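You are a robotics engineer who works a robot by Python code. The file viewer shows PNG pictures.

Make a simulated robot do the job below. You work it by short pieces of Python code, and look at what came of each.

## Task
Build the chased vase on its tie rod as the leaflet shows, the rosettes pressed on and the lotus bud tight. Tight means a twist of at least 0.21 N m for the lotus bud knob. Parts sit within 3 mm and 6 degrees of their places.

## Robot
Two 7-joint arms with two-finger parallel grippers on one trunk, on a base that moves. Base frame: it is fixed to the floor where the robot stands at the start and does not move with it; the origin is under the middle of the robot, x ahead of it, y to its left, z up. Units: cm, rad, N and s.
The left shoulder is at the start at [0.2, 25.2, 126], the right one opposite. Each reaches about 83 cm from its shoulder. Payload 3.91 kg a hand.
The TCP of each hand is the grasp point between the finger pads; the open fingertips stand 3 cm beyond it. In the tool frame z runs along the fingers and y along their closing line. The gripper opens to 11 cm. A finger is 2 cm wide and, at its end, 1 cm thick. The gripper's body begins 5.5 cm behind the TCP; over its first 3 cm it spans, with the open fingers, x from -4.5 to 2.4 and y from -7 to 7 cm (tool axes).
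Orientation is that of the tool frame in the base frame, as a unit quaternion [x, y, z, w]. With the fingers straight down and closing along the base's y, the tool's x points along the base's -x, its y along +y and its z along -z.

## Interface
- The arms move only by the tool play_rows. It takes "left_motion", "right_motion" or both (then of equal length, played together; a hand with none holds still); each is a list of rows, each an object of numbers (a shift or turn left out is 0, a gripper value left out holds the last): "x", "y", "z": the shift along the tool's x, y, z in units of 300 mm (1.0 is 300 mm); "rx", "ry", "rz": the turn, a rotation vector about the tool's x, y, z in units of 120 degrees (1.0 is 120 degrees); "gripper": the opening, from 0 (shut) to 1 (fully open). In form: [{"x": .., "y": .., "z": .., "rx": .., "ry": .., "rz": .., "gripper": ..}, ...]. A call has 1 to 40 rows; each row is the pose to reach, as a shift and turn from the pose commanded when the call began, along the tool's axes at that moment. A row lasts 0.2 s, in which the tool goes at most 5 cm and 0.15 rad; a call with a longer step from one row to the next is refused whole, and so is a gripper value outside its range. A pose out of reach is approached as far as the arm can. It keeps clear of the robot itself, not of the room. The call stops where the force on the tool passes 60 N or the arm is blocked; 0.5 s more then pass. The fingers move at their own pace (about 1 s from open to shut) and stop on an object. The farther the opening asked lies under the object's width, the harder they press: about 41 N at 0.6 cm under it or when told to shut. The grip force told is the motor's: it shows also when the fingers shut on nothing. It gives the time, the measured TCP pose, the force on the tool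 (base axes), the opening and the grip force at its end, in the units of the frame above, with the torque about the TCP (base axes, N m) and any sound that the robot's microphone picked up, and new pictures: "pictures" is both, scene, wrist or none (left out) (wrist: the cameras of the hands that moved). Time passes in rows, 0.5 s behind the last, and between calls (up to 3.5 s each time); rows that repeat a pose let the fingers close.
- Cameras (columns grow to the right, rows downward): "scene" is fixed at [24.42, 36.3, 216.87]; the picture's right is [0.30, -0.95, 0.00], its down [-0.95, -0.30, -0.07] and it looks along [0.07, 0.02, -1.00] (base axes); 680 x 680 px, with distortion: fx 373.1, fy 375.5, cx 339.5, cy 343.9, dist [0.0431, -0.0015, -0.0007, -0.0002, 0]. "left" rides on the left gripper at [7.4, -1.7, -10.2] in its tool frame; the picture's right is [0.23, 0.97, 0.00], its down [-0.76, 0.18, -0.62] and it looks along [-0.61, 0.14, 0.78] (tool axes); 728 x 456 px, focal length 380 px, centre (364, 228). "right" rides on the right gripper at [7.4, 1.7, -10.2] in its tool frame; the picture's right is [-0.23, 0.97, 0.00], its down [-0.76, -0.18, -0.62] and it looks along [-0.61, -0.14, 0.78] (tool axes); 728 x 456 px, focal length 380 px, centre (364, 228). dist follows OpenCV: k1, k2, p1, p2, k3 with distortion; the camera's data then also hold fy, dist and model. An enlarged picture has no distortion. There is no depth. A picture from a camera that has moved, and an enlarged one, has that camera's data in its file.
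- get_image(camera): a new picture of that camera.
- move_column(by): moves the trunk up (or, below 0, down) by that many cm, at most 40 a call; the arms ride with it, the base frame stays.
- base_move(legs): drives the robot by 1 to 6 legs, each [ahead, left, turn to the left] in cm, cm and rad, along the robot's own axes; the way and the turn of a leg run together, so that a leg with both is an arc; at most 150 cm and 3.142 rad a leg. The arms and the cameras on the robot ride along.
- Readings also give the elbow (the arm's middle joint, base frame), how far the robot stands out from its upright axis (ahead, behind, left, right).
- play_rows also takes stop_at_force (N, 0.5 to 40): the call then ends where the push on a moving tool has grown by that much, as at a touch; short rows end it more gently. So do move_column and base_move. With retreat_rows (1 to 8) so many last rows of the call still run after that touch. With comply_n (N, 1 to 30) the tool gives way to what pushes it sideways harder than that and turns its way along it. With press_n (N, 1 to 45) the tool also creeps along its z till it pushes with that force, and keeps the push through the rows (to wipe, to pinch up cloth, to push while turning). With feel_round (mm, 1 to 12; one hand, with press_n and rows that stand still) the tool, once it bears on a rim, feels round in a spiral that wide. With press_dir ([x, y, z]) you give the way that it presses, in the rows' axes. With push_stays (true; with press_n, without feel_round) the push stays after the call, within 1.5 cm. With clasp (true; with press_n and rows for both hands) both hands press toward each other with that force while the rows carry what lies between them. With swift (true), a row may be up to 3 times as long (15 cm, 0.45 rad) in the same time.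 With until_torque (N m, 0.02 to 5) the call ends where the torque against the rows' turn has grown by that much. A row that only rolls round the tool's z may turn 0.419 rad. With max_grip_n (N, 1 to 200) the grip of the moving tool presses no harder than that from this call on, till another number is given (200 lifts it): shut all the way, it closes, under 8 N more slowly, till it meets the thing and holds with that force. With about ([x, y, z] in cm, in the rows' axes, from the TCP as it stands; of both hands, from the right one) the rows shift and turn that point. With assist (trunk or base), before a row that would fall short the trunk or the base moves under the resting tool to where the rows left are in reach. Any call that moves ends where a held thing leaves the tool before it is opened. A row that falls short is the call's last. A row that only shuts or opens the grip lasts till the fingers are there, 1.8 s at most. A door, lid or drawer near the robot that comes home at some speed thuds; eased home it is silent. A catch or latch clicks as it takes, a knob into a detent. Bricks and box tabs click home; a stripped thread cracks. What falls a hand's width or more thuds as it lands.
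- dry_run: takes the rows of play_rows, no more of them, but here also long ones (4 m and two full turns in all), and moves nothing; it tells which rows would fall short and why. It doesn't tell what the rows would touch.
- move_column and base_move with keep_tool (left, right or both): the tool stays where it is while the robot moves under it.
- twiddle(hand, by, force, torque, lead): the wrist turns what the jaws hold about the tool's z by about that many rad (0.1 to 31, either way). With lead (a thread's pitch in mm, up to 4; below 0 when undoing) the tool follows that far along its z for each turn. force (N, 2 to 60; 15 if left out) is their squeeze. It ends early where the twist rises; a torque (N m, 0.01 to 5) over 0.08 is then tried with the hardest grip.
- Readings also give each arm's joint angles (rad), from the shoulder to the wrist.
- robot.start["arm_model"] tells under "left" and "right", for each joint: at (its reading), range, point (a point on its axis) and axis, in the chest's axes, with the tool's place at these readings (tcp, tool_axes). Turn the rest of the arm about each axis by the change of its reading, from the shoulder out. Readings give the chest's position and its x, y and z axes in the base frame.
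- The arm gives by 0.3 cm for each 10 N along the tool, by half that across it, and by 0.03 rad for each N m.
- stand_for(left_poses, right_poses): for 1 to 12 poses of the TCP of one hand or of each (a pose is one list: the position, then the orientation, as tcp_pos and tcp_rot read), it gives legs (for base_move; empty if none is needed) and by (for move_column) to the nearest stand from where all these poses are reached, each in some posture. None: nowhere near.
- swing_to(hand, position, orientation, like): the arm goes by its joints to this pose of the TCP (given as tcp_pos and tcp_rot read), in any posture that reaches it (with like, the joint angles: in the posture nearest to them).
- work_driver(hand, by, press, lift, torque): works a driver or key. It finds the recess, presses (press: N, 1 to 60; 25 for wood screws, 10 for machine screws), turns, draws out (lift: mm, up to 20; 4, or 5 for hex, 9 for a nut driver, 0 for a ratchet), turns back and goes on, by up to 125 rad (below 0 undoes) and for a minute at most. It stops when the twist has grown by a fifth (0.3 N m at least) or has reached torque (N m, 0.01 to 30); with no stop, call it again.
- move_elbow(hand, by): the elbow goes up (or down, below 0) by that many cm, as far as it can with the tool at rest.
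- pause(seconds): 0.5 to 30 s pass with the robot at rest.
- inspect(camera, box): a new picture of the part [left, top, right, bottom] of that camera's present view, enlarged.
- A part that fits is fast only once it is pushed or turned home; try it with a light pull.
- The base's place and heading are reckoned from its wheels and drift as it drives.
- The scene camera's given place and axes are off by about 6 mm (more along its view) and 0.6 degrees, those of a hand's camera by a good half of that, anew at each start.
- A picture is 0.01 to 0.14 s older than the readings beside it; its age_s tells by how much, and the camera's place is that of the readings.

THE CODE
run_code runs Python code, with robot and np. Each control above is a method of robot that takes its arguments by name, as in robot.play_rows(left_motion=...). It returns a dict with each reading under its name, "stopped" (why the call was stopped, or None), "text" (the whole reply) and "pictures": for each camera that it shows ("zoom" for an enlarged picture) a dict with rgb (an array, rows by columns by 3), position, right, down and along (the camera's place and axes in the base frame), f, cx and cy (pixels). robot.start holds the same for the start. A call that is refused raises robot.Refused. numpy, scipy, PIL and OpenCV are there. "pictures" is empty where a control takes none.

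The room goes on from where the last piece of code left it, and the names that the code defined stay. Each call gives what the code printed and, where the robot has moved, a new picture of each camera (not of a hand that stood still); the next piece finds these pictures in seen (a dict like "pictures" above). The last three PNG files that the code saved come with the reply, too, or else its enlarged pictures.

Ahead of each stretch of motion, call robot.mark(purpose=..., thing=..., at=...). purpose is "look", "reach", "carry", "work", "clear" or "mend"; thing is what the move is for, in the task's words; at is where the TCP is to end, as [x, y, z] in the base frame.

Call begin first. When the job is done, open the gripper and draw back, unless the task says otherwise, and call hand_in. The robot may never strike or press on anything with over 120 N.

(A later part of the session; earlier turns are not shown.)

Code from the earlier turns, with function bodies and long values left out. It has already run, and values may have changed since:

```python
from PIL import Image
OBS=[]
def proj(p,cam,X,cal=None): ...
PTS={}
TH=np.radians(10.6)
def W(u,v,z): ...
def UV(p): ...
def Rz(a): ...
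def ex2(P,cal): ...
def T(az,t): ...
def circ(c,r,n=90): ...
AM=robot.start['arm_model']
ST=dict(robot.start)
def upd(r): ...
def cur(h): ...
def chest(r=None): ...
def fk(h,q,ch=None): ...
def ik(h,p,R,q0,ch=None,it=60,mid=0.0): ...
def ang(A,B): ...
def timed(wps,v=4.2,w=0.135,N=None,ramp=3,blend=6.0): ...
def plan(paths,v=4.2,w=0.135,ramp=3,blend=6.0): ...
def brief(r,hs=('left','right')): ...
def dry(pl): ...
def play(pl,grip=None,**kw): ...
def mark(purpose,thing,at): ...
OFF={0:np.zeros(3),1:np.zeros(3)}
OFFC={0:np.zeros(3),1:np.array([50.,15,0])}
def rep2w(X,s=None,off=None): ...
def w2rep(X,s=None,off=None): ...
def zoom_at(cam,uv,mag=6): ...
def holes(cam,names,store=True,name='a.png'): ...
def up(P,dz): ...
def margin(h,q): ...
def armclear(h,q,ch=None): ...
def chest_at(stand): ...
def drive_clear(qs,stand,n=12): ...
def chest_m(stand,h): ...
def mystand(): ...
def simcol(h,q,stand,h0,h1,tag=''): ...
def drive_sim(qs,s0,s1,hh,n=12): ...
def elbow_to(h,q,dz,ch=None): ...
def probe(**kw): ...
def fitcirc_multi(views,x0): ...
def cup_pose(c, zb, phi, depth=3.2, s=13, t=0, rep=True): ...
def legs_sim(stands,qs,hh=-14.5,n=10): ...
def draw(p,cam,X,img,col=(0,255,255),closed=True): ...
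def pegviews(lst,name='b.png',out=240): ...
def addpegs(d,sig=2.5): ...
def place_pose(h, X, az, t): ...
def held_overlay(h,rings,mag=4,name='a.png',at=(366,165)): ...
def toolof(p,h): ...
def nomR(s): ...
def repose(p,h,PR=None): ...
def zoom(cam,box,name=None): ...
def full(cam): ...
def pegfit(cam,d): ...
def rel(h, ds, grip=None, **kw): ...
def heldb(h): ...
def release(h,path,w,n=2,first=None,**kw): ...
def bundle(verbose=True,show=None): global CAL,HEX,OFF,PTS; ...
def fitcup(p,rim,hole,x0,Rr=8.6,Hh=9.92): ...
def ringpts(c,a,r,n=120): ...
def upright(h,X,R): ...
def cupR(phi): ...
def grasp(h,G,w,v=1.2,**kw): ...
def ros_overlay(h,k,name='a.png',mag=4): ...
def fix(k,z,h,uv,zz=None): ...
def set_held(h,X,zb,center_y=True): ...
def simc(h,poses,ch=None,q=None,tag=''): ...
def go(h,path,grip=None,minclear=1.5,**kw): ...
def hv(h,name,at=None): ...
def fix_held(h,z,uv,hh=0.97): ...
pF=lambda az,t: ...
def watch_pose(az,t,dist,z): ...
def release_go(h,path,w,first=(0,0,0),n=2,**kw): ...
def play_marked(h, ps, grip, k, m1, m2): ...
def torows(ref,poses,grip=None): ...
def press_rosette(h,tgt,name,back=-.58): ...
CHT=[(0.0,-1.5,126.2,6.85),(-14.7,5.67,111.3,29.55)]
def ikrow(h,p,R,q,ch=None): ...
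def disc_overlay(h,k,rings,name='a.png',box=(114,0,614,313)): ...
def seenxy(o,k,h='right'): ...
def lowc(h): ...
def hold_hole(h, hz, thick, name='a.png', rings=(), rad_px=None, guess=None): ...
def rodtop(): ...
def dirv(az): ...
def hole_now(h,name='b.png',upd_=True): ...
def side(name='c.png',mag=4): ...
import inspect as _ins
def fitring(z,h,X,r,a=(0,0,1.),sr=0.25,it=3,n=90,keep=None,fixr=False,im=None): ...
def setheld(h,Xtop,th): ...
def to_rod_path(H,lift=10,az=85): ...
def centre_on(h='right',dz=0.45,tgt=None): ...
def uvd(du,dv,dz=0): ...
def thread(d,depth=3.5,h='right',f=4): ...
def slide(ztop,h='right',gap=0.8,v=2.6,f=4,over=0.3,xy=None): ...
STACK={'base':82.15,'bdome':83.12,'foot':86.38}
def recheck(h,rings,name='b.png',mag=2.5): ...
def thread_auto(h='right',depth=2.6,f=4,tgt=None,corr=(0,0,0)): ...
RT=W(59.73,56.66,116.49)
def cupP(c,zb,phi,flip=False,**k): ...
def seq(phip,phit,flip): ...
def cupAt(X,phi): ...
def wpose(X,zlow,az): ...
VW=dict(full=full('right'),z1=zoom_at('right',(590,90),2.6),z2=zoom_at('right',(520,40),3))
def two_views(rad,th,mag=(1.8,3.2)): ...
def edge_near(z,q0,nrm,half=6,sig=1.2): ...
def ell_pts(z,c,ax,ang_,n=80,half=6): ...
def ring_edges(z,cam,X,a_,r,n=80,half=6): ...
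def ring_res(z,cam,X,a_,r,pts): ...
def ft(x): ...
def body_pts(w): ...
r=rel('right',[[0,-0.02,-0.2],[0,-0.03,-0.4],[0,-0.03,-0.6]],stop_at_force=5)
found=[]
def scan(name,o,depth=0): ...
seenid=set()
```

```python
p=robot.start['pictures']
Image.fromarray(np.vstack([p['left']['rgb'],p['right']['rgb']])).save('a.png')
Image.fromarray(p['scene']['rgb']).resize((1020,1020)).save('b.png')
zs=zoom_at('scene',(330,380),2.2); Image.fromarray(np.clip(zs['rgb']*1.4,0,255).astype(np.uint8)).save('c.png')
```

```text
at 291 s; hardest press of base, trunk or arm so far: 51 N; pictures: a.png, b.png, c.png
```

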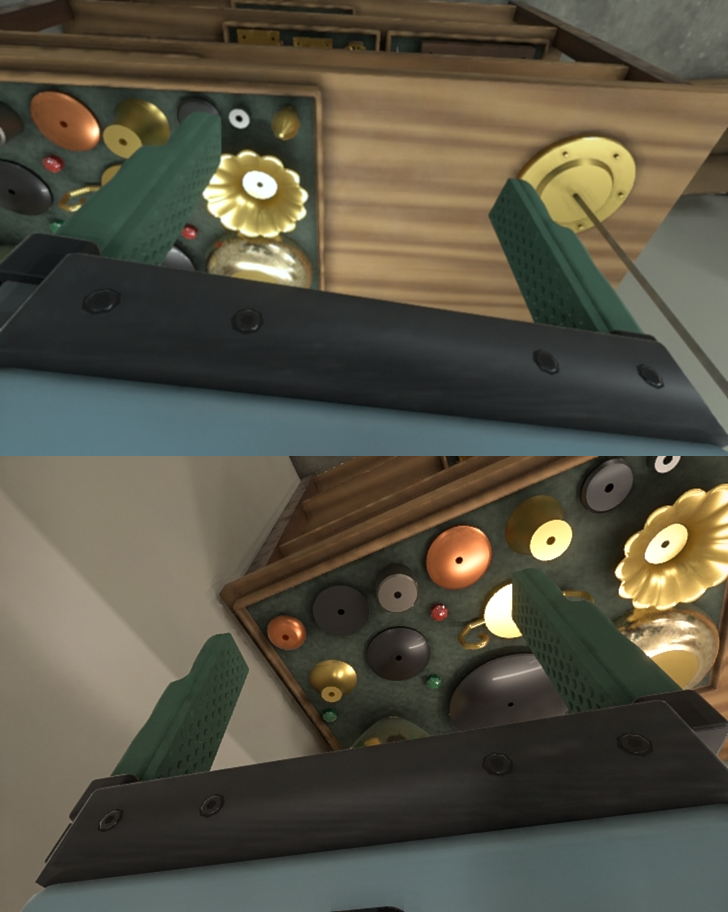

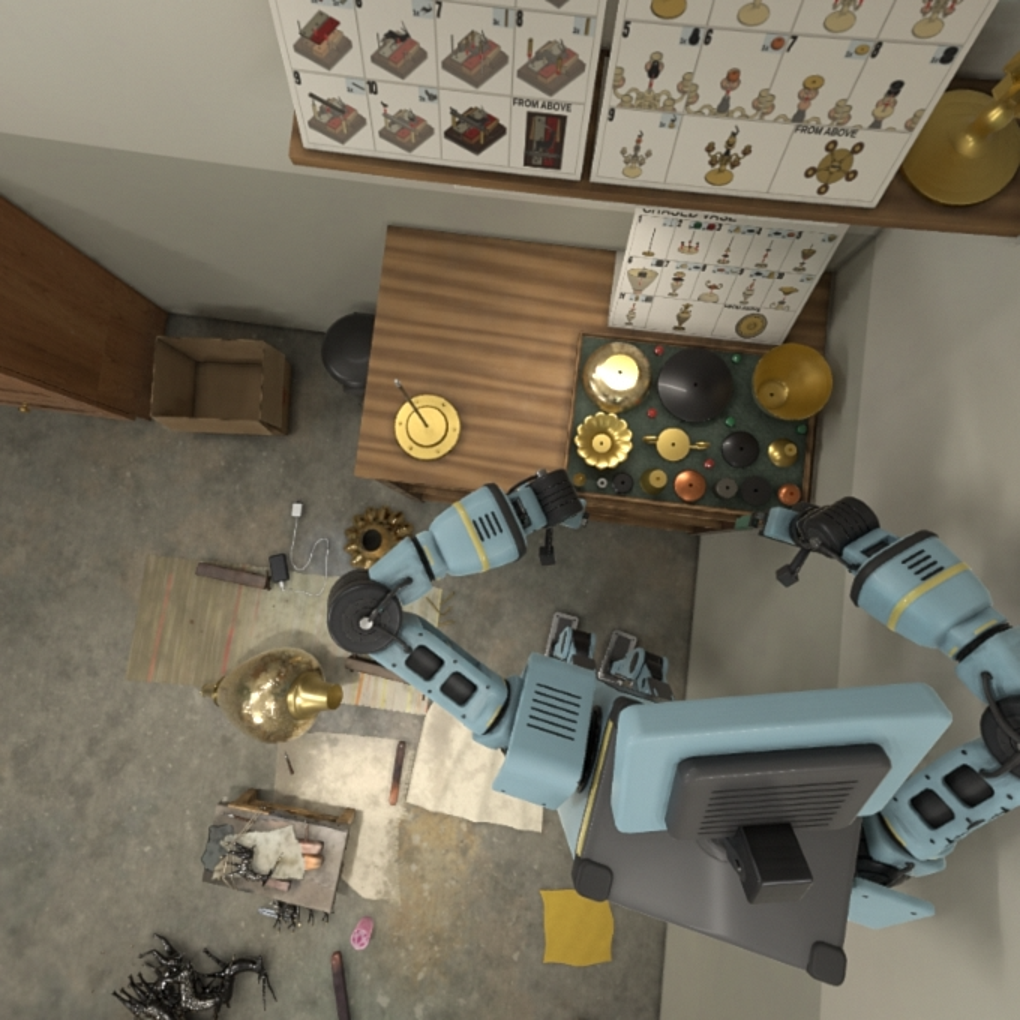

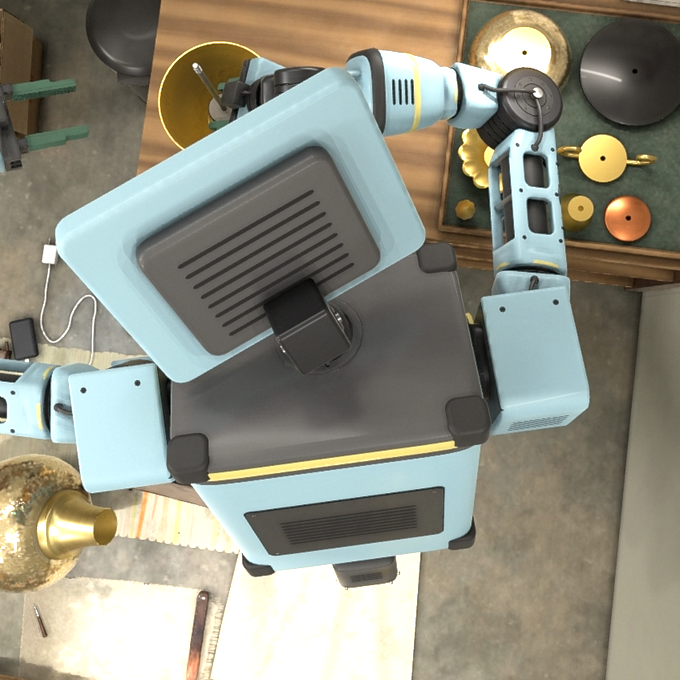

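```python
LEAN=10
def vpose(c,r,zlow,az,w,lean=LEAN,gap=0.0):
    # V-block pose: hand on the az side of a disc (centre c, radius r), camera outward; lowest inner fingertip corner at height zlow
    R=T(az,-lean); d=Rz(np.radians(az)+TH)@[1.,0,0]
    corner=np.array([c[0],c[1],0])+d*(np.sqrt(r*r-w*w/4)+gap)
    low=min((R@[s,0,3])[2] for s in(-1,1)); p=corner-(R@[-1,0,3])*[1,1,0]; p[2]=zlow-low
    return p,R
def sw(h,p,R,ch):
    wr=p-R[:,2]*19.0; c,Rc=ch; sh=c+Rc@np.array(AM[h]['point'][1]); return np.linalg.norm(wr-sh),sh,wr
BIG=PTS['big']; DOME=PTS['dome']
for hh,u0 in((-14.7,18),(-8,21),(-4,22),(0,24)):
    print('h',hh,'u',u0)
    for v0 in(4,8,12,16):
        row=[]
        for yaw in(0,-5,-10,-15):
            ch=chest_m((u0,v0,yaw),hh)
            dl=sw('left',*vpose(BIG,8.95,80.95,90,10),ch)[0]; dr=sw('right',*vpose(BIG,8.95,80.95,-90,10),ch)[0]
            row.append(f'{yaw}: L{dl:.0f} R{dr:.0f}')
        print('  v',v0,' | '.join(row))
for j4 in(0.04,0.3,0.5,0.7,0.9,1.1):
    q=np.array([2,0.5,-1.5,j4,-1.5,1.3,0]); pts=fk('right',q)[2]; d=pts[5]-pts[1]; e=pts[3]-pts[1]; print(j4,np.linalg.norm(d).round(1),np.linalg.norm(np.cross(e,d)/np.linalg.norm(d)).round(1))
```

```text
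h -14.7 u 18
  v 4 0: L57 R52 | -5: L55 R54 | -10: L53 R56 | -15: L50 R59
  v 8 0: L59 R52 | -5: L57 R54 | -10: L54 R56 | -15: L52 R59
  v 12 0: L61 R52 | -5: L59 R54 | -10: L56 R56 | -15: L54 R59
  v 16 0: L63 R53 | -5: L61 R55 | -10: L59 R57 | -15: L56 R59
h -8 u 21
  v 4 0: L59 R53 | -5: L56 R56 | -10: L54 R58 | -15: L52 R60
  v 8 0: L60 R53 | -5: L58 R56 | -10: L56 R58 | -15: L54 R60
  v 12 0: L62 R54 | -5: L60 R56 | -10: L58 R58 | -15: L56 R60
  v 16 0: L64 R54 | -5: L62 R56 | -10: L60 R59 | -15: L58 R61
h -4 u 22
  v 4 0: L61 R56 | -5: L59 R58 | -10: L57 R60 | -15: L54 R62
  v 8 0: L62 R56 | -5: L60 R58 | -10: L58 R60 | -15: L56 R62
  v 12 0: L64 R56 | -5: L62 R58 | -10: L60 R60 | -15: L58 R62
  v 16 0: L66 R56 | -5: L64 R59 | -10: L62 R61 | -15: L60 R63
h 0 u 24
  v 4 0: L62 R57 | -5: L60 R59 | -10: L58 R61 | -15: L56 R63
  v 8 0: L64 R57 | -5: L62 R59 | -10: L60 R61 | -15: L58 R63
  v 12 0: L65 R57 | -5: L64 R59 | -10: L62 R61 | -15: L60 R63
  v 16 0: L68 R58 | -5: L66 R60 | -10: L64 R62 | -15: L62 R64
0.04 64.1 2.4
0.3 64.2 1.8
0.5 63.5 5.0
0.7 62.2 8.1
0.9 60.2 11.2
1.1 57.7 14.1
at 291 s; hardest press of base, trunk or arm so far: 51 N; pictures: none, as the robot has not moved
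```

```python
P,R=cur('right')
path=[(P+uvd(0,-0.7,3.5),R),(P+uvd(0.5,-6,9.5),R),(w2rep(W(65,37,110)),T(205,-15)),(w2rep(W(68,34,110)),T(110,0)),(w2rep(W(69,33,110)),T(15,0))]
ps=release_go('right',path,5.9,n=2,w=0.145,blend=3.0) if False else None
P0=(P,R); ps=[P0]*2+timed([P0]+path,w=0.145,blend=3.0); simc('right',ps); d=dry({'right':ps}); print(len(ps))
assert 'every row' in d['text']
mark('clear','grey weight',ps[-1][0])
g=[5.9]*14+list(np.linspace(5.9,10,10))+[10]*(len(ps)-24)
r=play({'right':ps},{'right':g})
zs=zoom_at('scene',proj(full('scene'),'scene',W(59.7,56,98)),6); Image.fromarray(zs['rgb']).save('a.png')
```

```text
right err 0.01 clear 0.5 end 17.3 margin 0.0 q [ 2.3   0.51 -1.3   1.63 -1.35  1.93  1.18] elbow [ 62.49   5.71 117.57] min v 5.7 min z 102.2
every row is in reach
39
t 299.0 stopped: None
  right uvz [ 69.19  33.31 109.83] F [-0.6, 0.0, 0.7] M [0.0, 0.03, 0.02] w 10.01 g 0.0 elbow [ 59.7    4.   124.83] q [2.611, 0.532, -1.728, 1.625, -1.11, 1.658, 1.075]
  > right joints allow a turn about the tool's z of: [2.094, -4.189]
  > hardest press of base, trunk or arm so far: 51 N
  > stops so far: 1
at 299 s; hardest press of base, trunk or arm so far: 51 N; pictures: scene, right, a.png
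```

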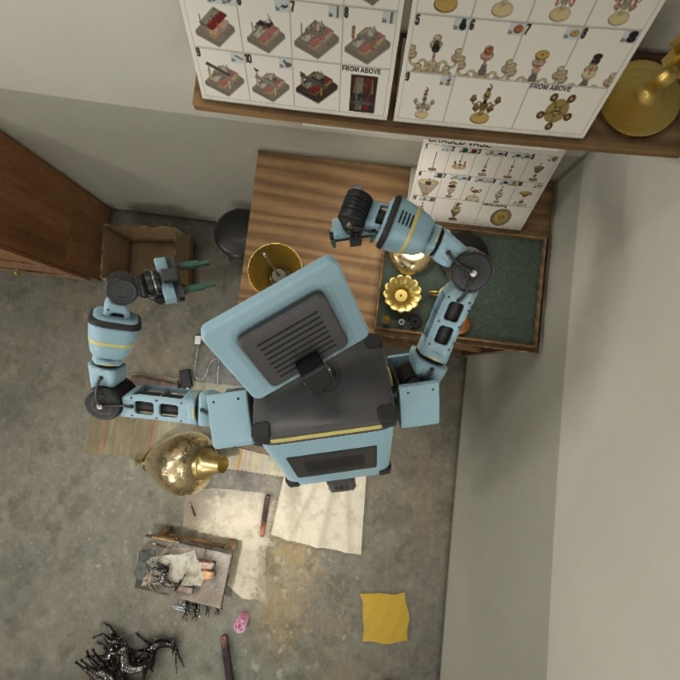

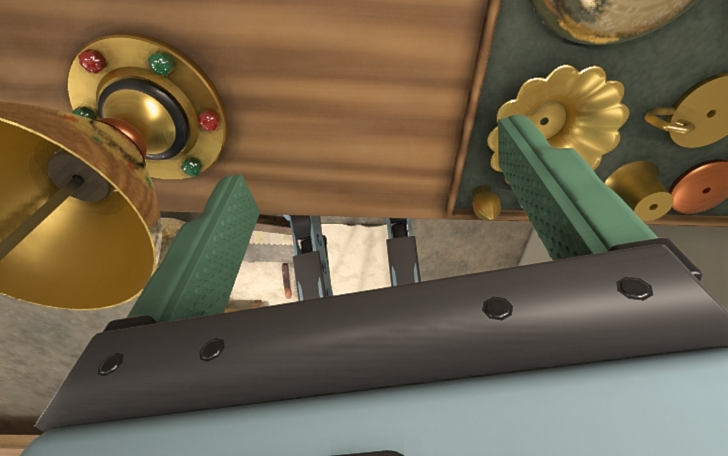

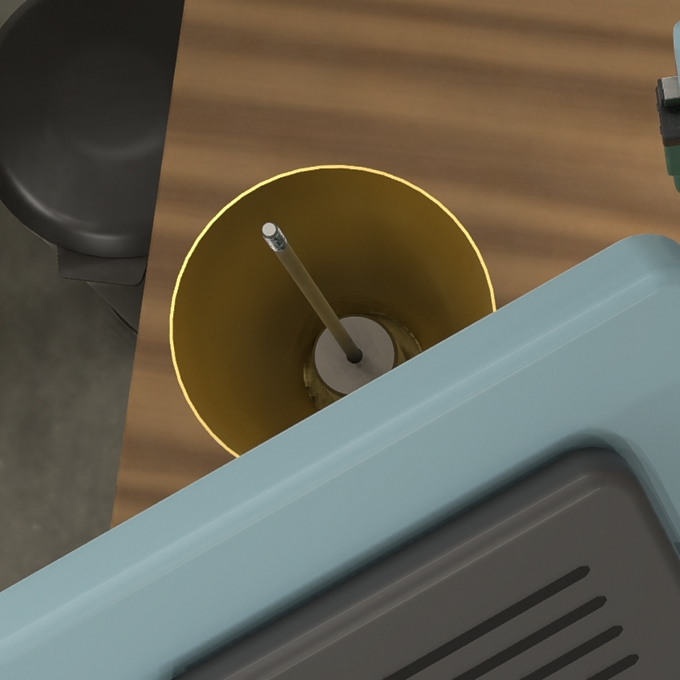

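```python
f=full('right'); z=zoom_at('right',(85,165),4); im=np.clip(z['rgb']*1.5,0,255).astype(np.uint8)
for zz_ in(93.3,93.6,93.9):
    X,r_,q=fitring(z,'right',RT*[1,1,0]+[0,0,zz_],2.19,sr=0.15); print(zz_,UV(X-RT)[:2],r_,q)
draw(z,'right',circ(RT*[1,1,0]+[0,0,93.6],2.19),im); draw(z,'right',circ(RT*[1,1,0]+[0,0,100.3],8.52),im); draw(z,'right',circ(RT*[1,1,0]+[0,0,86.38+1.05],2.5),im,(255,255,0))
Image.fromarray(im).save('a.png')
VW['lip1']=zoom_at('right',(570,135),3); Image.fromarray(np.clip(VW['lip1']['rgb']*1.3,0,255).astype(np.uint8)).save('b.png')
fs=full('scene'); ZS=zoom_at('scene',proj(fs,'scene',rep2w(RT)),6); print(proj(ZS,'scene',rep2w(RT)))
im=ZS['rgb'].copy(); draw(ZS,'scene',circ(rep2w(RT),0.3),im,(255,0,0)); Image.fromarray(im[240:440,240:440]).resize((800,800),Image.BICUBIC).save('c.png')
```

```text
93.3 [-0.15  0.18] 2.2047920871895617 0.4444444444444444
93.6 [0.   0.01] 2.211858912481186 0.6333333333333333
93.9 [ 0.14 -0.16] 2.2454390174268473 0.45555555555555555
[339.52 334.72]
at 299 s; hardest press of base, trunk or arm so far: 51 N; pictures: a.png, b.png, c.png
```

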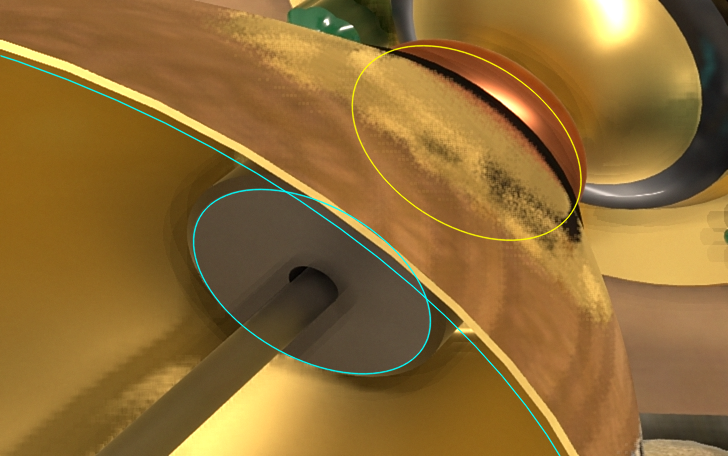

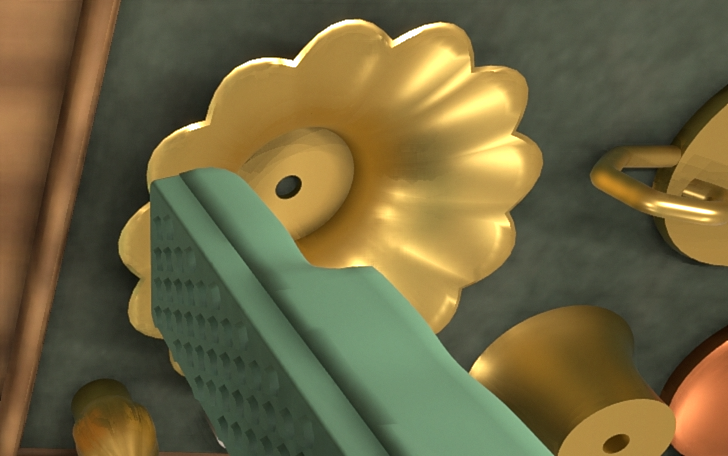

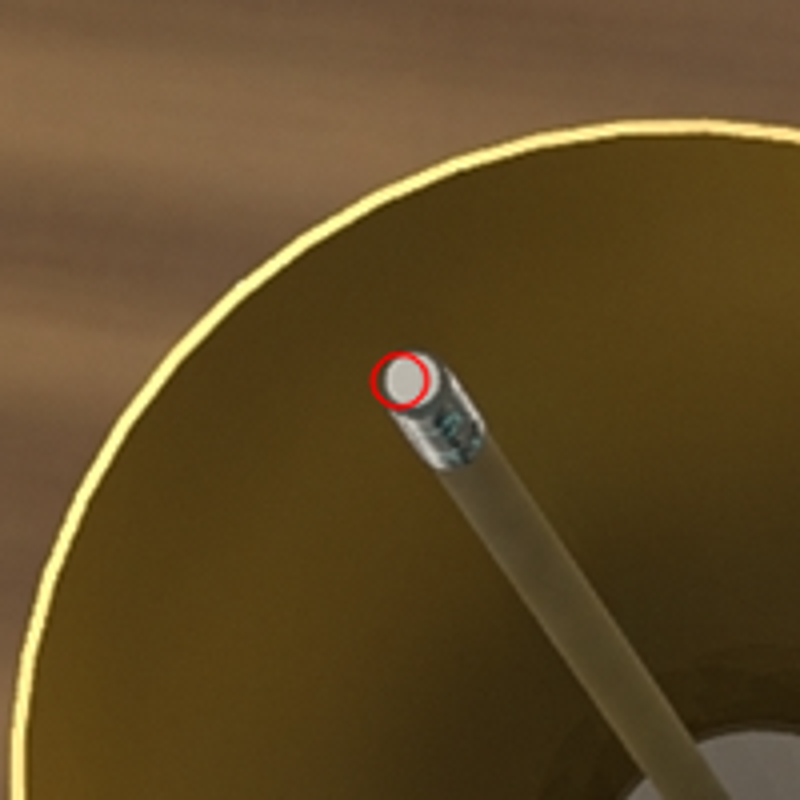

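```python
TIPS=(ZS,np.array([342.6,334.6])); STACK['cuprim']=100.3
S2=mystand(); HH=-6.0; SB=(21.0,16.0,-13.0)
qs={h:simcol(h,ST[h+'_joint angles'],S2,-14.7,HH) for h in('left','right')}
ch2=chest_m(S2,HH); chB=chest_m(SB,HH)
def carry_frame(X,R,s0,s1):
    # a pose fixed to the body at stand s0, as it is at stand s1
    M=Rz(np.radians(s1[2]-s0[2])); return W(s1[0],s1[1],0)+M@(np.array(X)-W(s0[0],s0[1],0)),M@R
# ready poses (at the pick stand): over the disc, high, shifted to the body's middle
cR=W(72,3,0)
ready={'left':vpose(cR,8.95,120.5,90,10,gap=1.0),'right':vpose(cR,8.95,120.5,-90,10,gap=1.0)}
ready2={h:carry_frame(*ready[h],SB,S2) for h in ready}
q2={}
for h in('left','right'):
    P0=fk(h,qs[h],ch2)[:2]; print(h,UV(P0[0]),'->',UV(ready2[h][0]),np.degrees(ang(P0[1],ready2[h][1])))
    ps=timed([P0,ready2[h]]); q2[h]=simc(h,ps,ch=ch2,q=qs[h]); print(len(ps))
legs,cl=legs_sim([SB],q2,hh=HH,n=12); print(legs,cl)
for h in q2:
    print(h,'elbow at pick stand',UV(fk(h,q2[h],chB)[2][3]))
    G=vpose(BIG,8.95,80.95,90 if h=='left' else -90,10,gap=0.6)
    ps=timed([ready[h],up(G,8),G]); simc(h,ps,ch=chB,q=q2[h])
```

```text
left col err 0.0 clear 15.9 elbow [ 15.88  92.31 121.61] v [93. 93. 93. 93. 93. 93. 92. 92.] [ 1.99  1.33 -1.38  1.78  2.63 -1.15 -1.  ]
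 right col err 0.0 clear 17.8 elbow [ 55.81   5.44 134.63] v [4. 4. 5. 5. 5. 5. 5. 5.] [ 2.38  0.46 -1.81  1.45 -1.1   1.63  0.95]
left [ 52.22  72.94 124.21] -> [ 63.4   54.71 123.63] 58.19910610953415
 left err 0.01 clear 4.6 end 5.1 margin 0.25 q [ 2.36  0.4  -1.66  1.37  2.07 -1.61 -0.34] elbow [ 38.08  75.87 134.96] min v 75.9 min z 1000000000.0
11
right [ 69.12  33.16 118.86] -> [ 72.6   37.12 123.63] 77.71144810065006
 right err 0.01 clear 18.1 end 22.1 margin 0.37 q [ 2.44  0.29 -1.93  1.07 -0.84  1.61  2.07] elbow [ 54.98  10.63 136.84] min v 5.5 min z 134.7
14
[[4.004273314263885, -18.03079964432621, -0.4818879020478639]] [[ 7.6 10.6 13.5 13.  12.3 11.7 10.9 10.2 10.1 10.5 11.5 12.9]
 [25.5 28.9 32.3 35.5 38.8 42.1 45.4 48.7 51.9 55.2 58.5 61.8]]
left elbow at pick stand [ 59.37  43.41 134.96]
 left err 0.01 clear 11.4 end 16.6 margin 0.41 q [ 1.7   0.02 -1.91  0.9   1.75 -1.05 -0.49] elbow [ 61.41  30.36 113.51] min v 30.4 min z 113.5
right elbow at pick stand [ 44.11 -22.24 136.84]
 right err 0.01 clear 61.8 end 69.1 margin 0.41 q [ 1.76  0.29 -2.08  0.79 -1.05  1.1   1.71] elbow [ 48.55 -23.41 115.04] min v -26.4 min z 115.0
at 299 s; hardest press of base, trunk or arm so far: 51 N; pictures: none, as the robot has not moved
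```

```python
mark('reach','large black disc',cur('right')[0]+[0,0,8.7])
r=upd(robot.move_column(by=8.7)); brief(r)
print(ST['chest position'],ST['chest axes'],ST['trunk travel left (down, up)'],ST['stands out'],mystand())
c,Rc=chest(); x,y,hd=ST['robot x, y, heading']; loc=Rz(hd).T@(c-[x,y,0]); pitch=np.degrees(np.arcsin(-(Rz(hd).T@Rc)[2,0])); print(loc,pitch,ch2[0],c)
```

```text
t 300.6 stopped: None
  left uvz [ 52.44  73.21 123.68] F [0.5, 0.0, -0.3] M [0.01, 0.01, -0.02] w 4.98 g 0.1 elbow [ 20.07  92.01 113.32] q [1.272, 1.182, -0.379, 1.845, 2.337, -1.319, -0.735]
  right uvz [ 69.33  33.39 118.52] F [0.2, -0.2, -0.1] M [0.02, 0.0, 0.03] w 10.01 g 0.1 elbow [ 59.5    5.11 128.51] q [2.211, 0.501, -1.44, 1.534, -1.314, 1.838, 1.08]
  > hardest press of base, trunk or arm so far: 51 N
  > stops so far: 1
[13.11, 38.09, 120.2] [[0.8488, 0.3991, -0.3467], [-0.4255, 0.905, 0.0], [0.3137, 0.1476, 0.938]] [-45.3, 6.1] [60.3, 28.0, 63.1, 45.6] (np.float64(16.79367828349678), np.float64(33.797523129815424), np.float64(14.610142985756223))
[  3.31   0.41 120.2 ] 20.28560467787301 [ 11.57  36.92 120.12] [ 13.11  38.09 120.2 ]
at 301 s; hardest press of base, trunk or arm so far: 51 N; pictures: scene, right, left
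```

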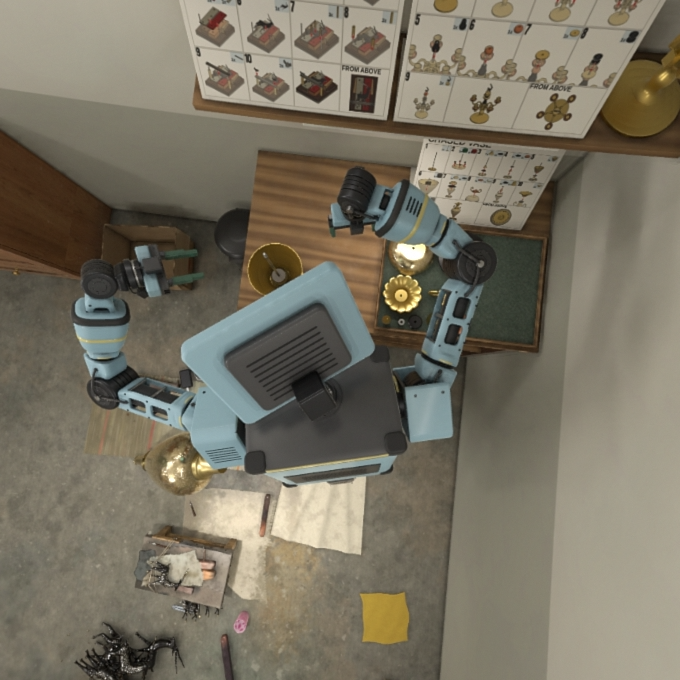

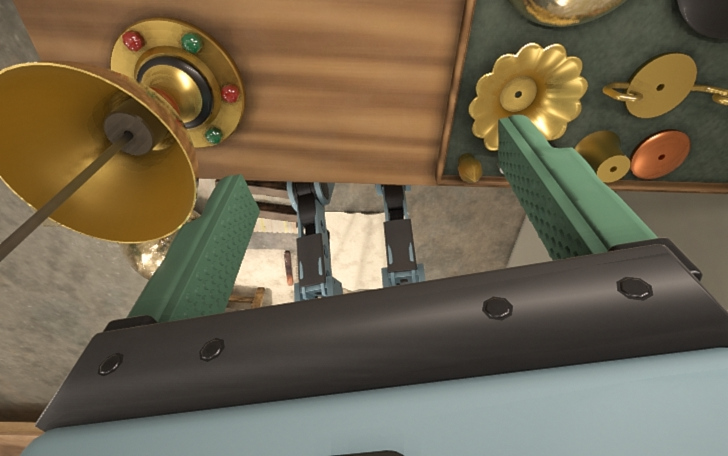

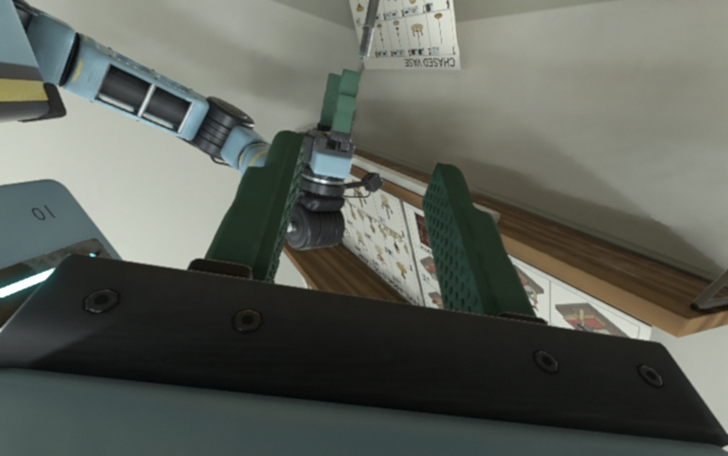

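```python
CHT.append((-6.0,3.31,120.2,20.29)); HH=-6.0
ch2=chest(); chB=chest_m(SB,HH)
def simr(h,poses,ch=None,q=None,tag='',verbose=True):
    q=np.array(ST[h+'_joint angles'] if q is None else q); worst=0; cl=1e9; mg=9; ev=1e9
    for p,R in poses:
        q,e,a=ikrow(h,p,R,q,ch); q,e,a=ik(h,p,R,q,ch); worst=max(worst,e+10*a); cl=min(cl,armclear(h,q,ch)); mg=min(mg,margin(h,q)); el=UV(fk(h,q,ch)[2][3]); ev=min(ev,el[1])
    if verbose: print(tag,h,'R err',round(worst,2),'clear',round(cl,1),'margin',round(mg,2),'q',q,'elbow',el,'min v',round(ev,1))
    return q
for fn in(simc,simr):
  q2={}
  for h in('left','right'):
    ps=timed([cur(h),ready2[h]]); q2[h]=fn(h,ps)
  legs,cl=legs_sim([SB],q2,hh=HH,n=12); print(legs,cl)
  for h in q2:
    print(h,'elbow at pick stand',UV(fk(h,q2[h],chB)[2][3]))
    G=vpose(BIG,8.95,80.95,90 if h=='left' else -90,10,gap=0.6)
    ps=timed([ready[h],up(G,8),G]); fn(h,ps,ch=chB,q=q2[h])
pl=plan({h:[ready2[h]] for h in ready2}); d=dry(pl)
```

```text
left err 0.01 clear 4.5 end 5.1 margin 0.07 q [ 2.09  0.35 -1.1   1.45  1.72 -1.94 -0.16] elbow [ 43.54  76.55 126.24] min v 76.5 min z 123.4
 right err 0.0 clear 17.9 end 22.1 margin 0.17 q [ 2.31  0.38 -1.5   1.19 -1.16  1.79  2.25] elbow [ 59.09   9.4  131.77] min v 5.5 min z 128.6
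[[3.994375285108385, -18.028802939808383, -0.4818879020478639]] [[ 7.9  9.2  7.5  5.7  3.9  2.1  1.   1.1  2.5  4.4  6.8  9.5]
 [25.9 29.3 32.6 35.9 39.1 42.4 45.7 49.  52.3 55.6 58.9 62.1]]
left elbow at pick stand [ 64.41  41.1  126.24]
 left err 0.01 clear 8.6 end 14.8 margin 0.08 q [ 1.54  0.1  -1.43  1.04  1.26 -1.3  -0.42] elbow [ 62.08  32.59 107.32] min v 32.6 min z 107.3
right elbow at pick stand [ 47.11 -25.61 131.76]
 right err 0.01 clear 61.8 end 69.0 margin 0.23 q [ 1.7   0.41 -1.7   0.96 -1.45  1.22  1.86] elbow [ 48.02 -26.91 111.93] min v -29.7 min z 111.9
 left R err 0.01 clear 4.5 margin 0.15 q [ 2.19  0.39 -1.25  1.45  1.82 -1.84 -0.18] elbow [ 42.37  77.3  128.7 ] min v 77.3
 right R err 0.0 clear 17.9 margin 0.19 q [ 2.49  0.36 -1.83  1.19 -0.92  1.63  2.16] elbow [ 56.96   9.3  136.17] min v 5.3
[[3.994375285108385, -18.028802939808383, -0.4818879020478639]] [[ 7.9 10.9  9.4  7.9  6.4  4.9  3.6  3.4  3.9  5.3  7.3  9.7]
 [25.9 29.3 32.6 35.9 39.1 42.4 45.7 49.  52.3 55.6 58.9 62.1]]
left elbow at pick stand [ 63.72  42.31 128.69]
 left R err 0.01 clear 8.9 margin 0.2 q [ 1.67  0.1  -1.68  1.04  1.48 -1.16 -0.39] elbow [ 63.18  32.38 110.67] min v 32.4
right elbow at pick stand [ 45.17 -24.71 136.16]
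 right R err 0.01 clear 61.8 margin 0.39 q [ 1.84  0.37 -2.03  0.96 -1.15  1.08  1.81] elbow [ 49.2  -26.14 115.43] min v -28.6
every row is in reach
at 301 s; hardest press of base, trunk or arm so far: 51 N; pictures: scene
```

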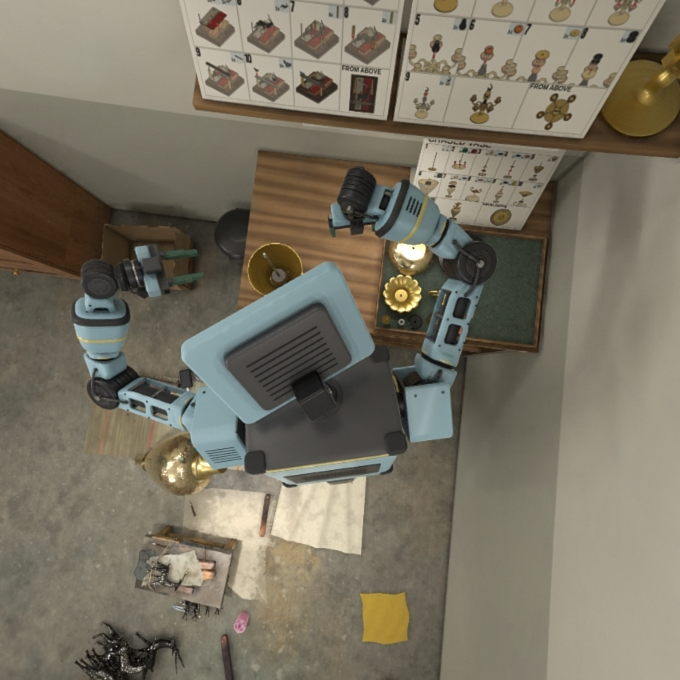

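```python
SB=(21.0,18.0,-14.0); chB=chest_m(SB,HH); S2=mystand()
cR=W(73,4,0)
ready={'left':vpose(cR,8.95,120.5,90,10,gap=1.0),'right':vpose(cR,8.95,120.5,-90,10,gap=1.0)}
ready2={h:carry_frame(*ready[h],SB,S2) for h in ready}
pl=plan({h:[ready2[h]] for h in ready2}); d=dry(pl); assert 'every row' in d['text']
for h in pl: simc(h,pl[h])
mark('reach','large black disc',ready2['right'][0])
r=play(pl,{'left':10.0,'right':10.0})
qn={h:np.array(ST[h+'_joint angles']) for h in('left','right')}
legs,cl=legs_sim([SB],qn,hh=HH,n=12); print(legs,cl)
for h in qn:
    print(h,'elbow at pick stand',UV(fk(h,qn[h],chB)[2][3]))
    G=vpose(BIG,8.95,80.95,90 if h=='left' else -90,10,gap=0.6)
    ps=timed([ready[h],up(G,8),G]); simc(h,ps,ch=chB,q=qn[h])
```

```text
every row is in reach
 left err 0.01 clear 3.8 end 4.7 margin 0.07 q [ 2.1   0.34 -1.1   1.41  1.7  -1.94 -0.18] elbow [ 43.71  76.22 126.33] min v 76.2 min z 124.0
 right err 0.0 clear 17.9 end 22.1 margin 0.17 q [ 2.3   0.33 -1.5   1.1  -1.18  1.8   2.19] elbow [ 59.16  10.86 131.7 ] min v 5.5 min z 128.6
t 303.7 stopped: None
  left uvz [ 64.22  54.98 123.88] F [0.9, -0.3, 1.1] M [0.02, -0.03, -0.02] w 10.0 g 0.0 elbow [ 42.3   76.62 129.29] q [2.211, 0.386, -1.288, 1.407, 1.831, -1.822, -0.208]
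  right uvz [ 73.75  37.75 123.82] F [-0.2, 0.5, -0.5] M [-0.01, 0.02, -0.01] w 10.01 g 0.1 elbow [ 58.39  10.62 133.39] q [2.365, 0.33, -1.618, 1.1, -1.091, 1.747, 2.162]
  > left joints allow a turn about the tool's z of: [2.793, -3.316]
  > right joints allow a turn about the tool's z of: [0.873, -5.236]
  > hardest press of base, trunk or arm so far: 51 N
  > stops so far: 1
[[4.175210206556346, -15.987164979997367, -0.49934119456780723]] [[ 7.6 10.6  9.8  8.4  7.   5.6  4.3  3.8  4.   5.1  6.9  8.9]
 [25.6 29.  32.3 35.5 38.7 41.9 45.1 48.3 51.5 54.7 57.9 61.1]]
left elbow at pick stand [ 63.99  43.41 129.32]
 left err 0.01 clear 7.8 end 14.3 margin 0.2 q [ 1.63  0.06 -1.6   0.98  1.41 -1.21 -0.4 ] elbow [ 62.84  32.5  109.62] min v 32.5 min z 109.6
right elbow at pick stand [ 46.56 -22.54 133.2 ]
 right err 0.01 clear 61.1 end 67.6 margin 0.27 q [ 1.74  0.38 -1.8   0.89 -1.34  1.19  1.78] elbow [ 47.9  -24.76 112.88] min v -27.5 min z 112.9
at 304 s; hardest press of base, trunk or arm so far: 51 N; pictures: scene, right, left
```

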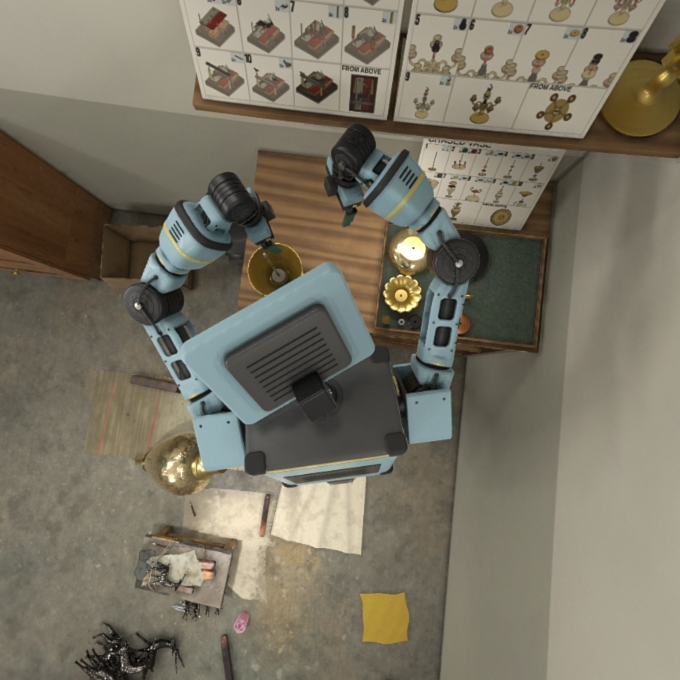

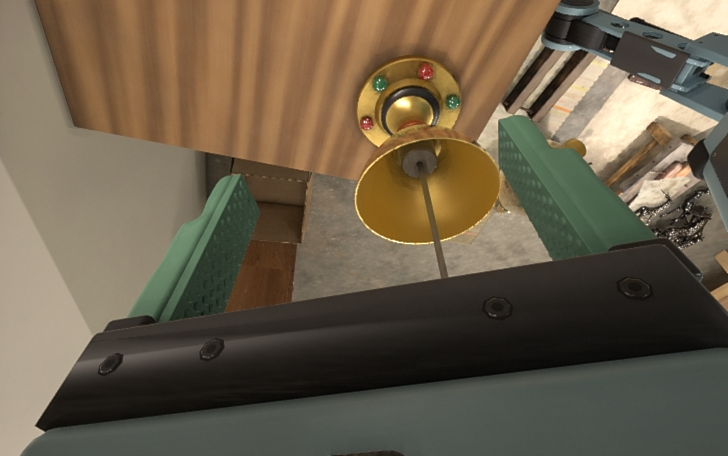

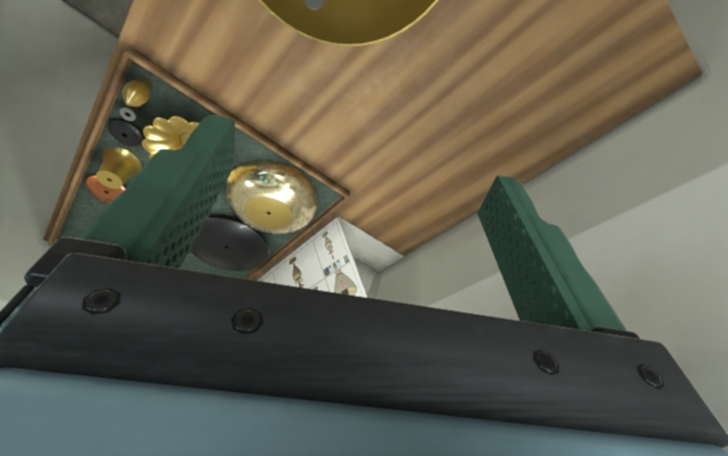

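```python
mark('reach','large black disc',ready['right'][0])
r=upd(robot.base_move(legs=legs)); brief(r); print(mystand())
STAND=3; OFF[3]=np.array(OFF[2],float).copy(); OFFC[3]=OFFC[2].copy() if hasattr(OFFC[2],'copy') else OFFC[2]
print(OFF,OFFC)
```

```text
t 308.1 stopped: stopped in leg 1: the robot was blocked (the scanner: something stands in the base's way); the commanded pose is now the measured one
  left uvz [ 69.94  39.52 123.78] F [0.1, -0.4, 0.5] M [0.01, 0.02, 0.0] w 10.0 g 0.1 elbow [ 52.55  65.03 129.27] q [2.211, 0.387, -1.288, 1.408, 1.831, -1.82, -0.208]
  right uvz [ 75.93  20.82 123.73] F [0.2, -0.6, -0.8] M [0.0, 0.0, -0.02] w 10.01 g 0.0 elbow [ 55.64  -3.16 133.21] q [2.363, 0.33, -1.618, 1.1, -1.091, 1.747, 2.162]
  > hardest press of base, trunk or arm so far: 51 N
  > stops so far: 2
  > stopped in leg 1: the robot was blocked (the scanner: something stands in the base's way); the commanded pose is now the measured one
(np.float64(19.86032823500726), np.float64(28.167331474560623), np.float64(3.3801702011920858))
{0: array([0., 0., 0.]), 1: array([-0.24, -0.15, -0.  ]), 2: array([-0.06, -0.56, -0.01]), 3: array([-0.06, -0.56, -0.01])} {0: array([0., 0., 0.]), 1: array([50., 15.,  0.]), 2: array([52.41, 35.24,  0.  ]), 3: array([52.41, 35.24,  0.  ])}
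at 308 s; hardest press of base, trunk or arm so far: 51 N; pictures: scene, right, left
```

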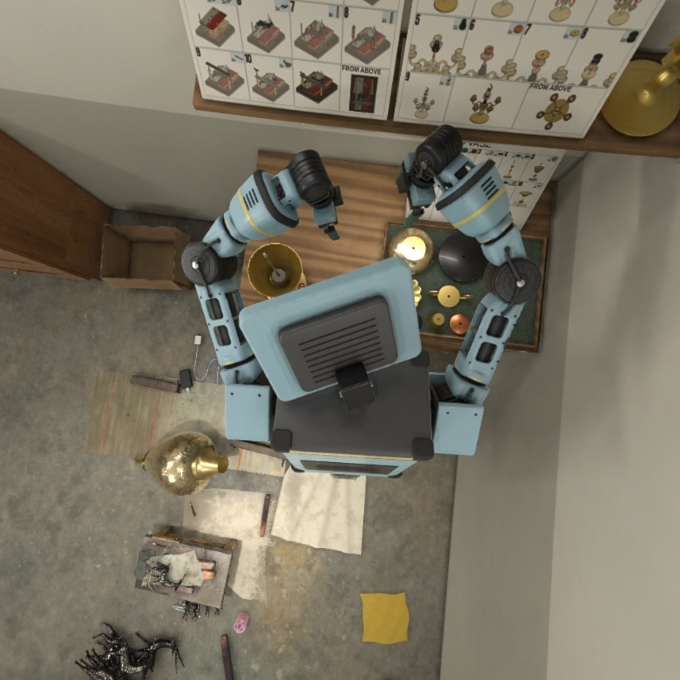

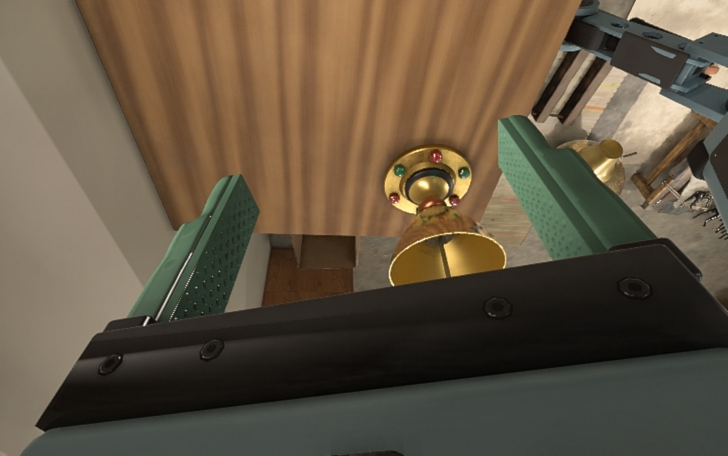

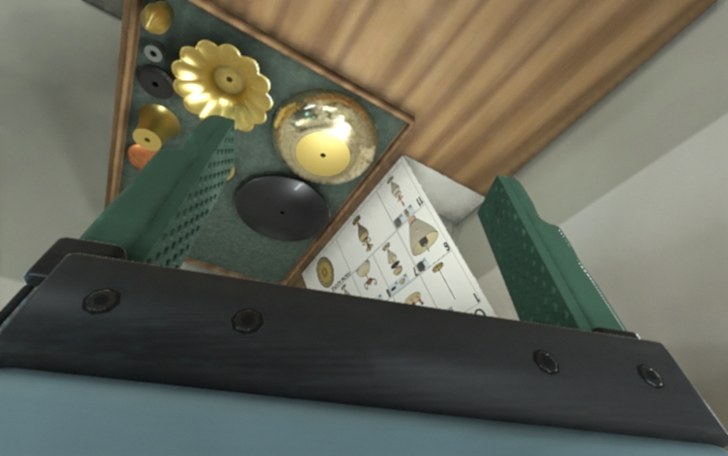

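```python
qn={h:np.array(ST[h+'_joint angles']) for h in('left','right')}
for SBc in((17.5,12,-10.),(17.5,13.5,-11.),(18,14,-11.)):
    chB=chest_m(SBc,HH); legs,cl=legs_sim([(18.3,25,1.0),SBc],qn,hh=HH,n=6); print(SBc,np.round(legs,2).tolist(),cl[0].min())
    for h in qn:
        P0=fk(h,qn[h],chB)[:2]
        G=vpose(BIG,8.95,80.95,90 if h=='left' else -90,10,gap=0.6)
        via=(G[0]+uvd(0,6,16),G[1])
        ps=timed([P0,via,up(G,5),G]); print(UV(P0[0]),round(sw(h,*G,chB)[0],1),end=' '); simc(h,ps,ch=chB,q=qn[h])
```

```text
(17.5, 12, -10.0) [[-1.68, -3.11, -0.04], [0.22, -13.04, -0.19]] 4.8
[ 69.55  11.29 123.72] 60.5  left err 0.01 clear 9.3 end 18.6 margin 0.2 q [ 1.62  0.07 -1.57  0.88  1.44 -1.22 -0.59] elbow [ 58.26  29.59 109.59] min v 29.6 min z 109.6
[ 70.99  -8.4  123.55] 61.1  right err 0.01 clear 62.8 end 70.2 margin 0.27 q [ 1.74  0.32 -1.8   0.82 -1.33  1.18  1.85] elbow [ 48.24 -26.75 112.69] min v -28.3 min z 112.7
(17.5, 13.5, -11.0) [[-1.68, -3.11, -0.04], [0.21, -11.55, -0.21]] 4.7
[ 69.53  11.88 123.72] 60.8  left err 0.01 clear 8.8 end 18.4 margin 0.2 q [ 1.62  0.05 -1.57  0.85  1.44 -1.22 -0.58] elbow [ 58.42  29.7  109.64] min v 29.7 min z 109.6
[ 70.62  -7.83 123.55] 61.7  right err 0.01 clear 62.3 end 70.2 margin 0.27 q [ 1.73  0.3  -1.79  0.76 -1.32  1.2   1.79] elbow [ 47.81 -25.09 112.47] min v -27.0 min z 112.5
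(18, 14, -11.0) [[-1.68, -3.11, -0.04], [0.66, -11.0, -0.21]] 4.6
[ 70.03  12.38 123.72] 60.7  left err 0.01 clear 8.5 end 17.9 margin 0.2 q [ 1.62  0.04 -1.57  0.86  1.44 -1.22 -0.56] elbow [ 58.88  30.04 109.62] min v 30.0 min z 109.6
[ 71.12  -7.33 123.55] 61.3  right err 0.01 clear 61.9 end 70.2 margin 0.27 q [ 1.73  0.33 -1.8   0.8  -1.32  1.19  1.8 ] elbow [ 47.94 -25.5  112.62] min v -27.1 min z 112.6
at 308 s; hardest press of base, trunk or arm so far: 51 N; pictures: none, as the robot has not moved
```

```python
SB=(17.5,13.0,-10.5); legs,cl=legs_sim([(18.3,25,1.0),SB],qn,hh=HH,n=6)
mark('reach','large black disc',W(70.8,-8,123.6))
r=upd(robot.base_move(legs=legs)); brief(r); print(mystand(),ST['chest position'])
o=holes('left',['big','dome','lip','neck','copper','handles','small','spacer'],store=False,name='a.png'); oL=o
o=holes('right',['big','dome','lip','neck','copper','handles','small','spacer'],store=False,name='b.png'); oR=o
```

```text
t 310.7 stopped: None
  left uvz [ 68.83  11.82 123.76] F [-0.4, 0.2, 0.0] M [0.04, 0.03, 0.03] w 10.0 g 0.1 elbow [ 58.14  41.02 129.12] q [2.211, 0.387, -1.288, 1.408, 1.831, -1.82, -0.208]
  right uvz [ 70.02  -7.9  123.74] F [0.3, -0.5, 0.3] M [0.0, 0.02, -0.02] w 10.01 g 0.1 elbow [ 45.06 -25.79 133.26] q [2.363, 0.33, -1.618, 1.1, -1.091, 1.747, 2.162]
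  > hardest press of base, trunk or arm so far: 51 N
  > stops so far: 2
(np.float64(17.54228284414139), np.float64(12.954131102321865), np.float64(-10.485408440973837)) [17.43, 15.9, 120.26]
dome out
lip out
neck out
small out
spacer out
big out
neck out
copper out
handles out
at 311 s; hardest press of base, trunk or arm so far: 51 N; pictures: scene, right, left, a.png, b.png
```

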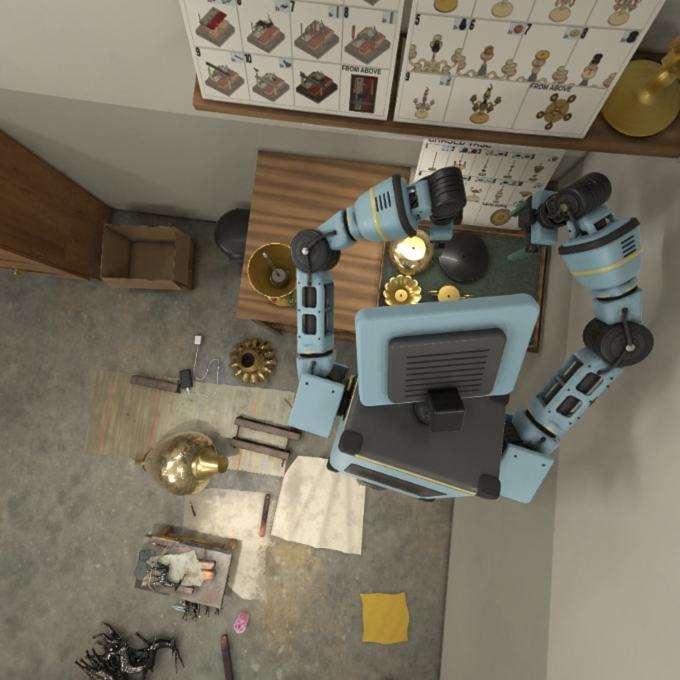

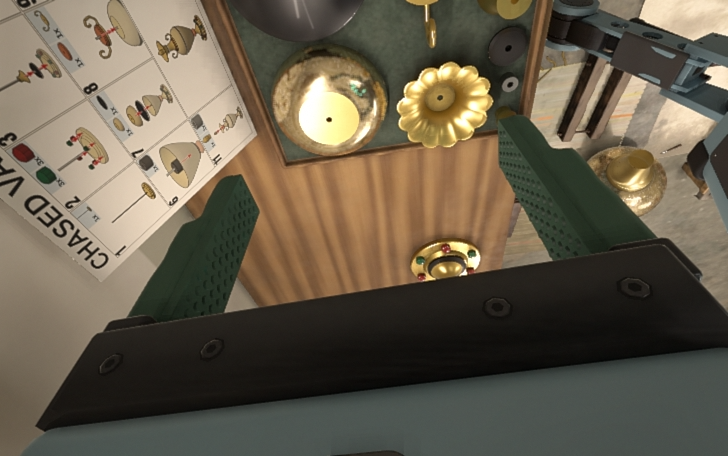

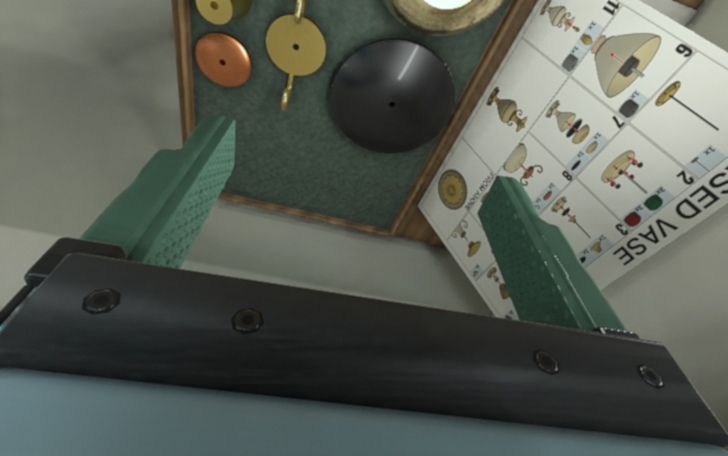

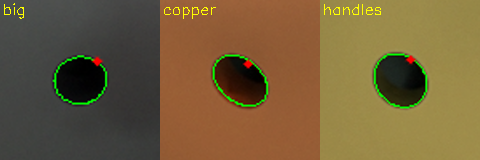

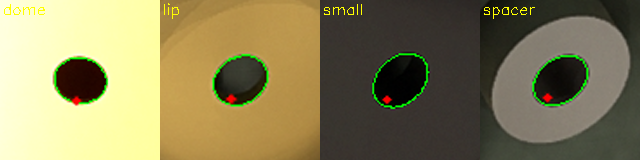

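```python
for cam,oo in(('left',oL),('right',oR)):
    for n,(z,c) in oo.items(): OBS.append((cam,z,n,c,1.5))
OFFC[3]=W(65,0,0)
bundle(show=['big','dome','lip','handles','copper','neck','small','spacer'])
z=zoom_at('right',(140,70),2.8); Image.fromarray(np.clip(z['rgb']*1.4,0,255).astype(np.uint8)).rotate(135,expand=True,resample=Image.BICUBIC).save('a.png')
z=zoom_at('left',(560,110),3); Image.fromarray(np.clip(z['rgb']*1.3,0,255).astype(np.uint8)).rotate(125,expand=True,resample=Image.BICUBIC).save('b.png')
```

```text
scene [-0.02 -0.15  1.66] [-0.1  -0.55  0.25] sd [0.22 0.23 0.11] [0.09 0.09 0.1 ]
left [-0.17 -0.08  0.27] [-0.16  0.19  0.15] sd [0.03 0.03 0.04] [0.09 0.08 0.07]
right [-0.24  0.04 -0.13] [-0.09  0.13  0.04] sd [0.03 0.03 0.04] [0.09 0.08 0.06]
off {0: ([0.0, 0.0], 0.0), 1: ([-0.24, -0.15], -0.01), 2: ([-0.07, -0.57], -0.3), 3: ([-0.11, -0.22], -0.11)} hex [59.75 55.92 81.82] 6.579 10.66
big [76.65 -7.07 82.5 ] [0.11 0.12 0.09]
copper [52.67 -8.43 81.66] [0.1  0.1  0.05]
dome [76.76 11.52 85.34] [0.11 0.11 0.07]
handles [61.99 -3.48 81.49] [0.1  0.1  0.06]
lip [60.49 13.51 81.13] [0.1  0.1  0.06]
neck [52.71  0.29 85.51] [0.1  0.1  0.06]
small [51.46  7.57 81.71] [0.1  0.1  0.06]
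spacer [50.79 12.57 82.31] [0.1  0.1  0.06]
rms 0.25 pose rms 0.042 []
at 311 s; hardest press of base, trunk or arm so far: 51 N; pictures: a.png, b.png
```

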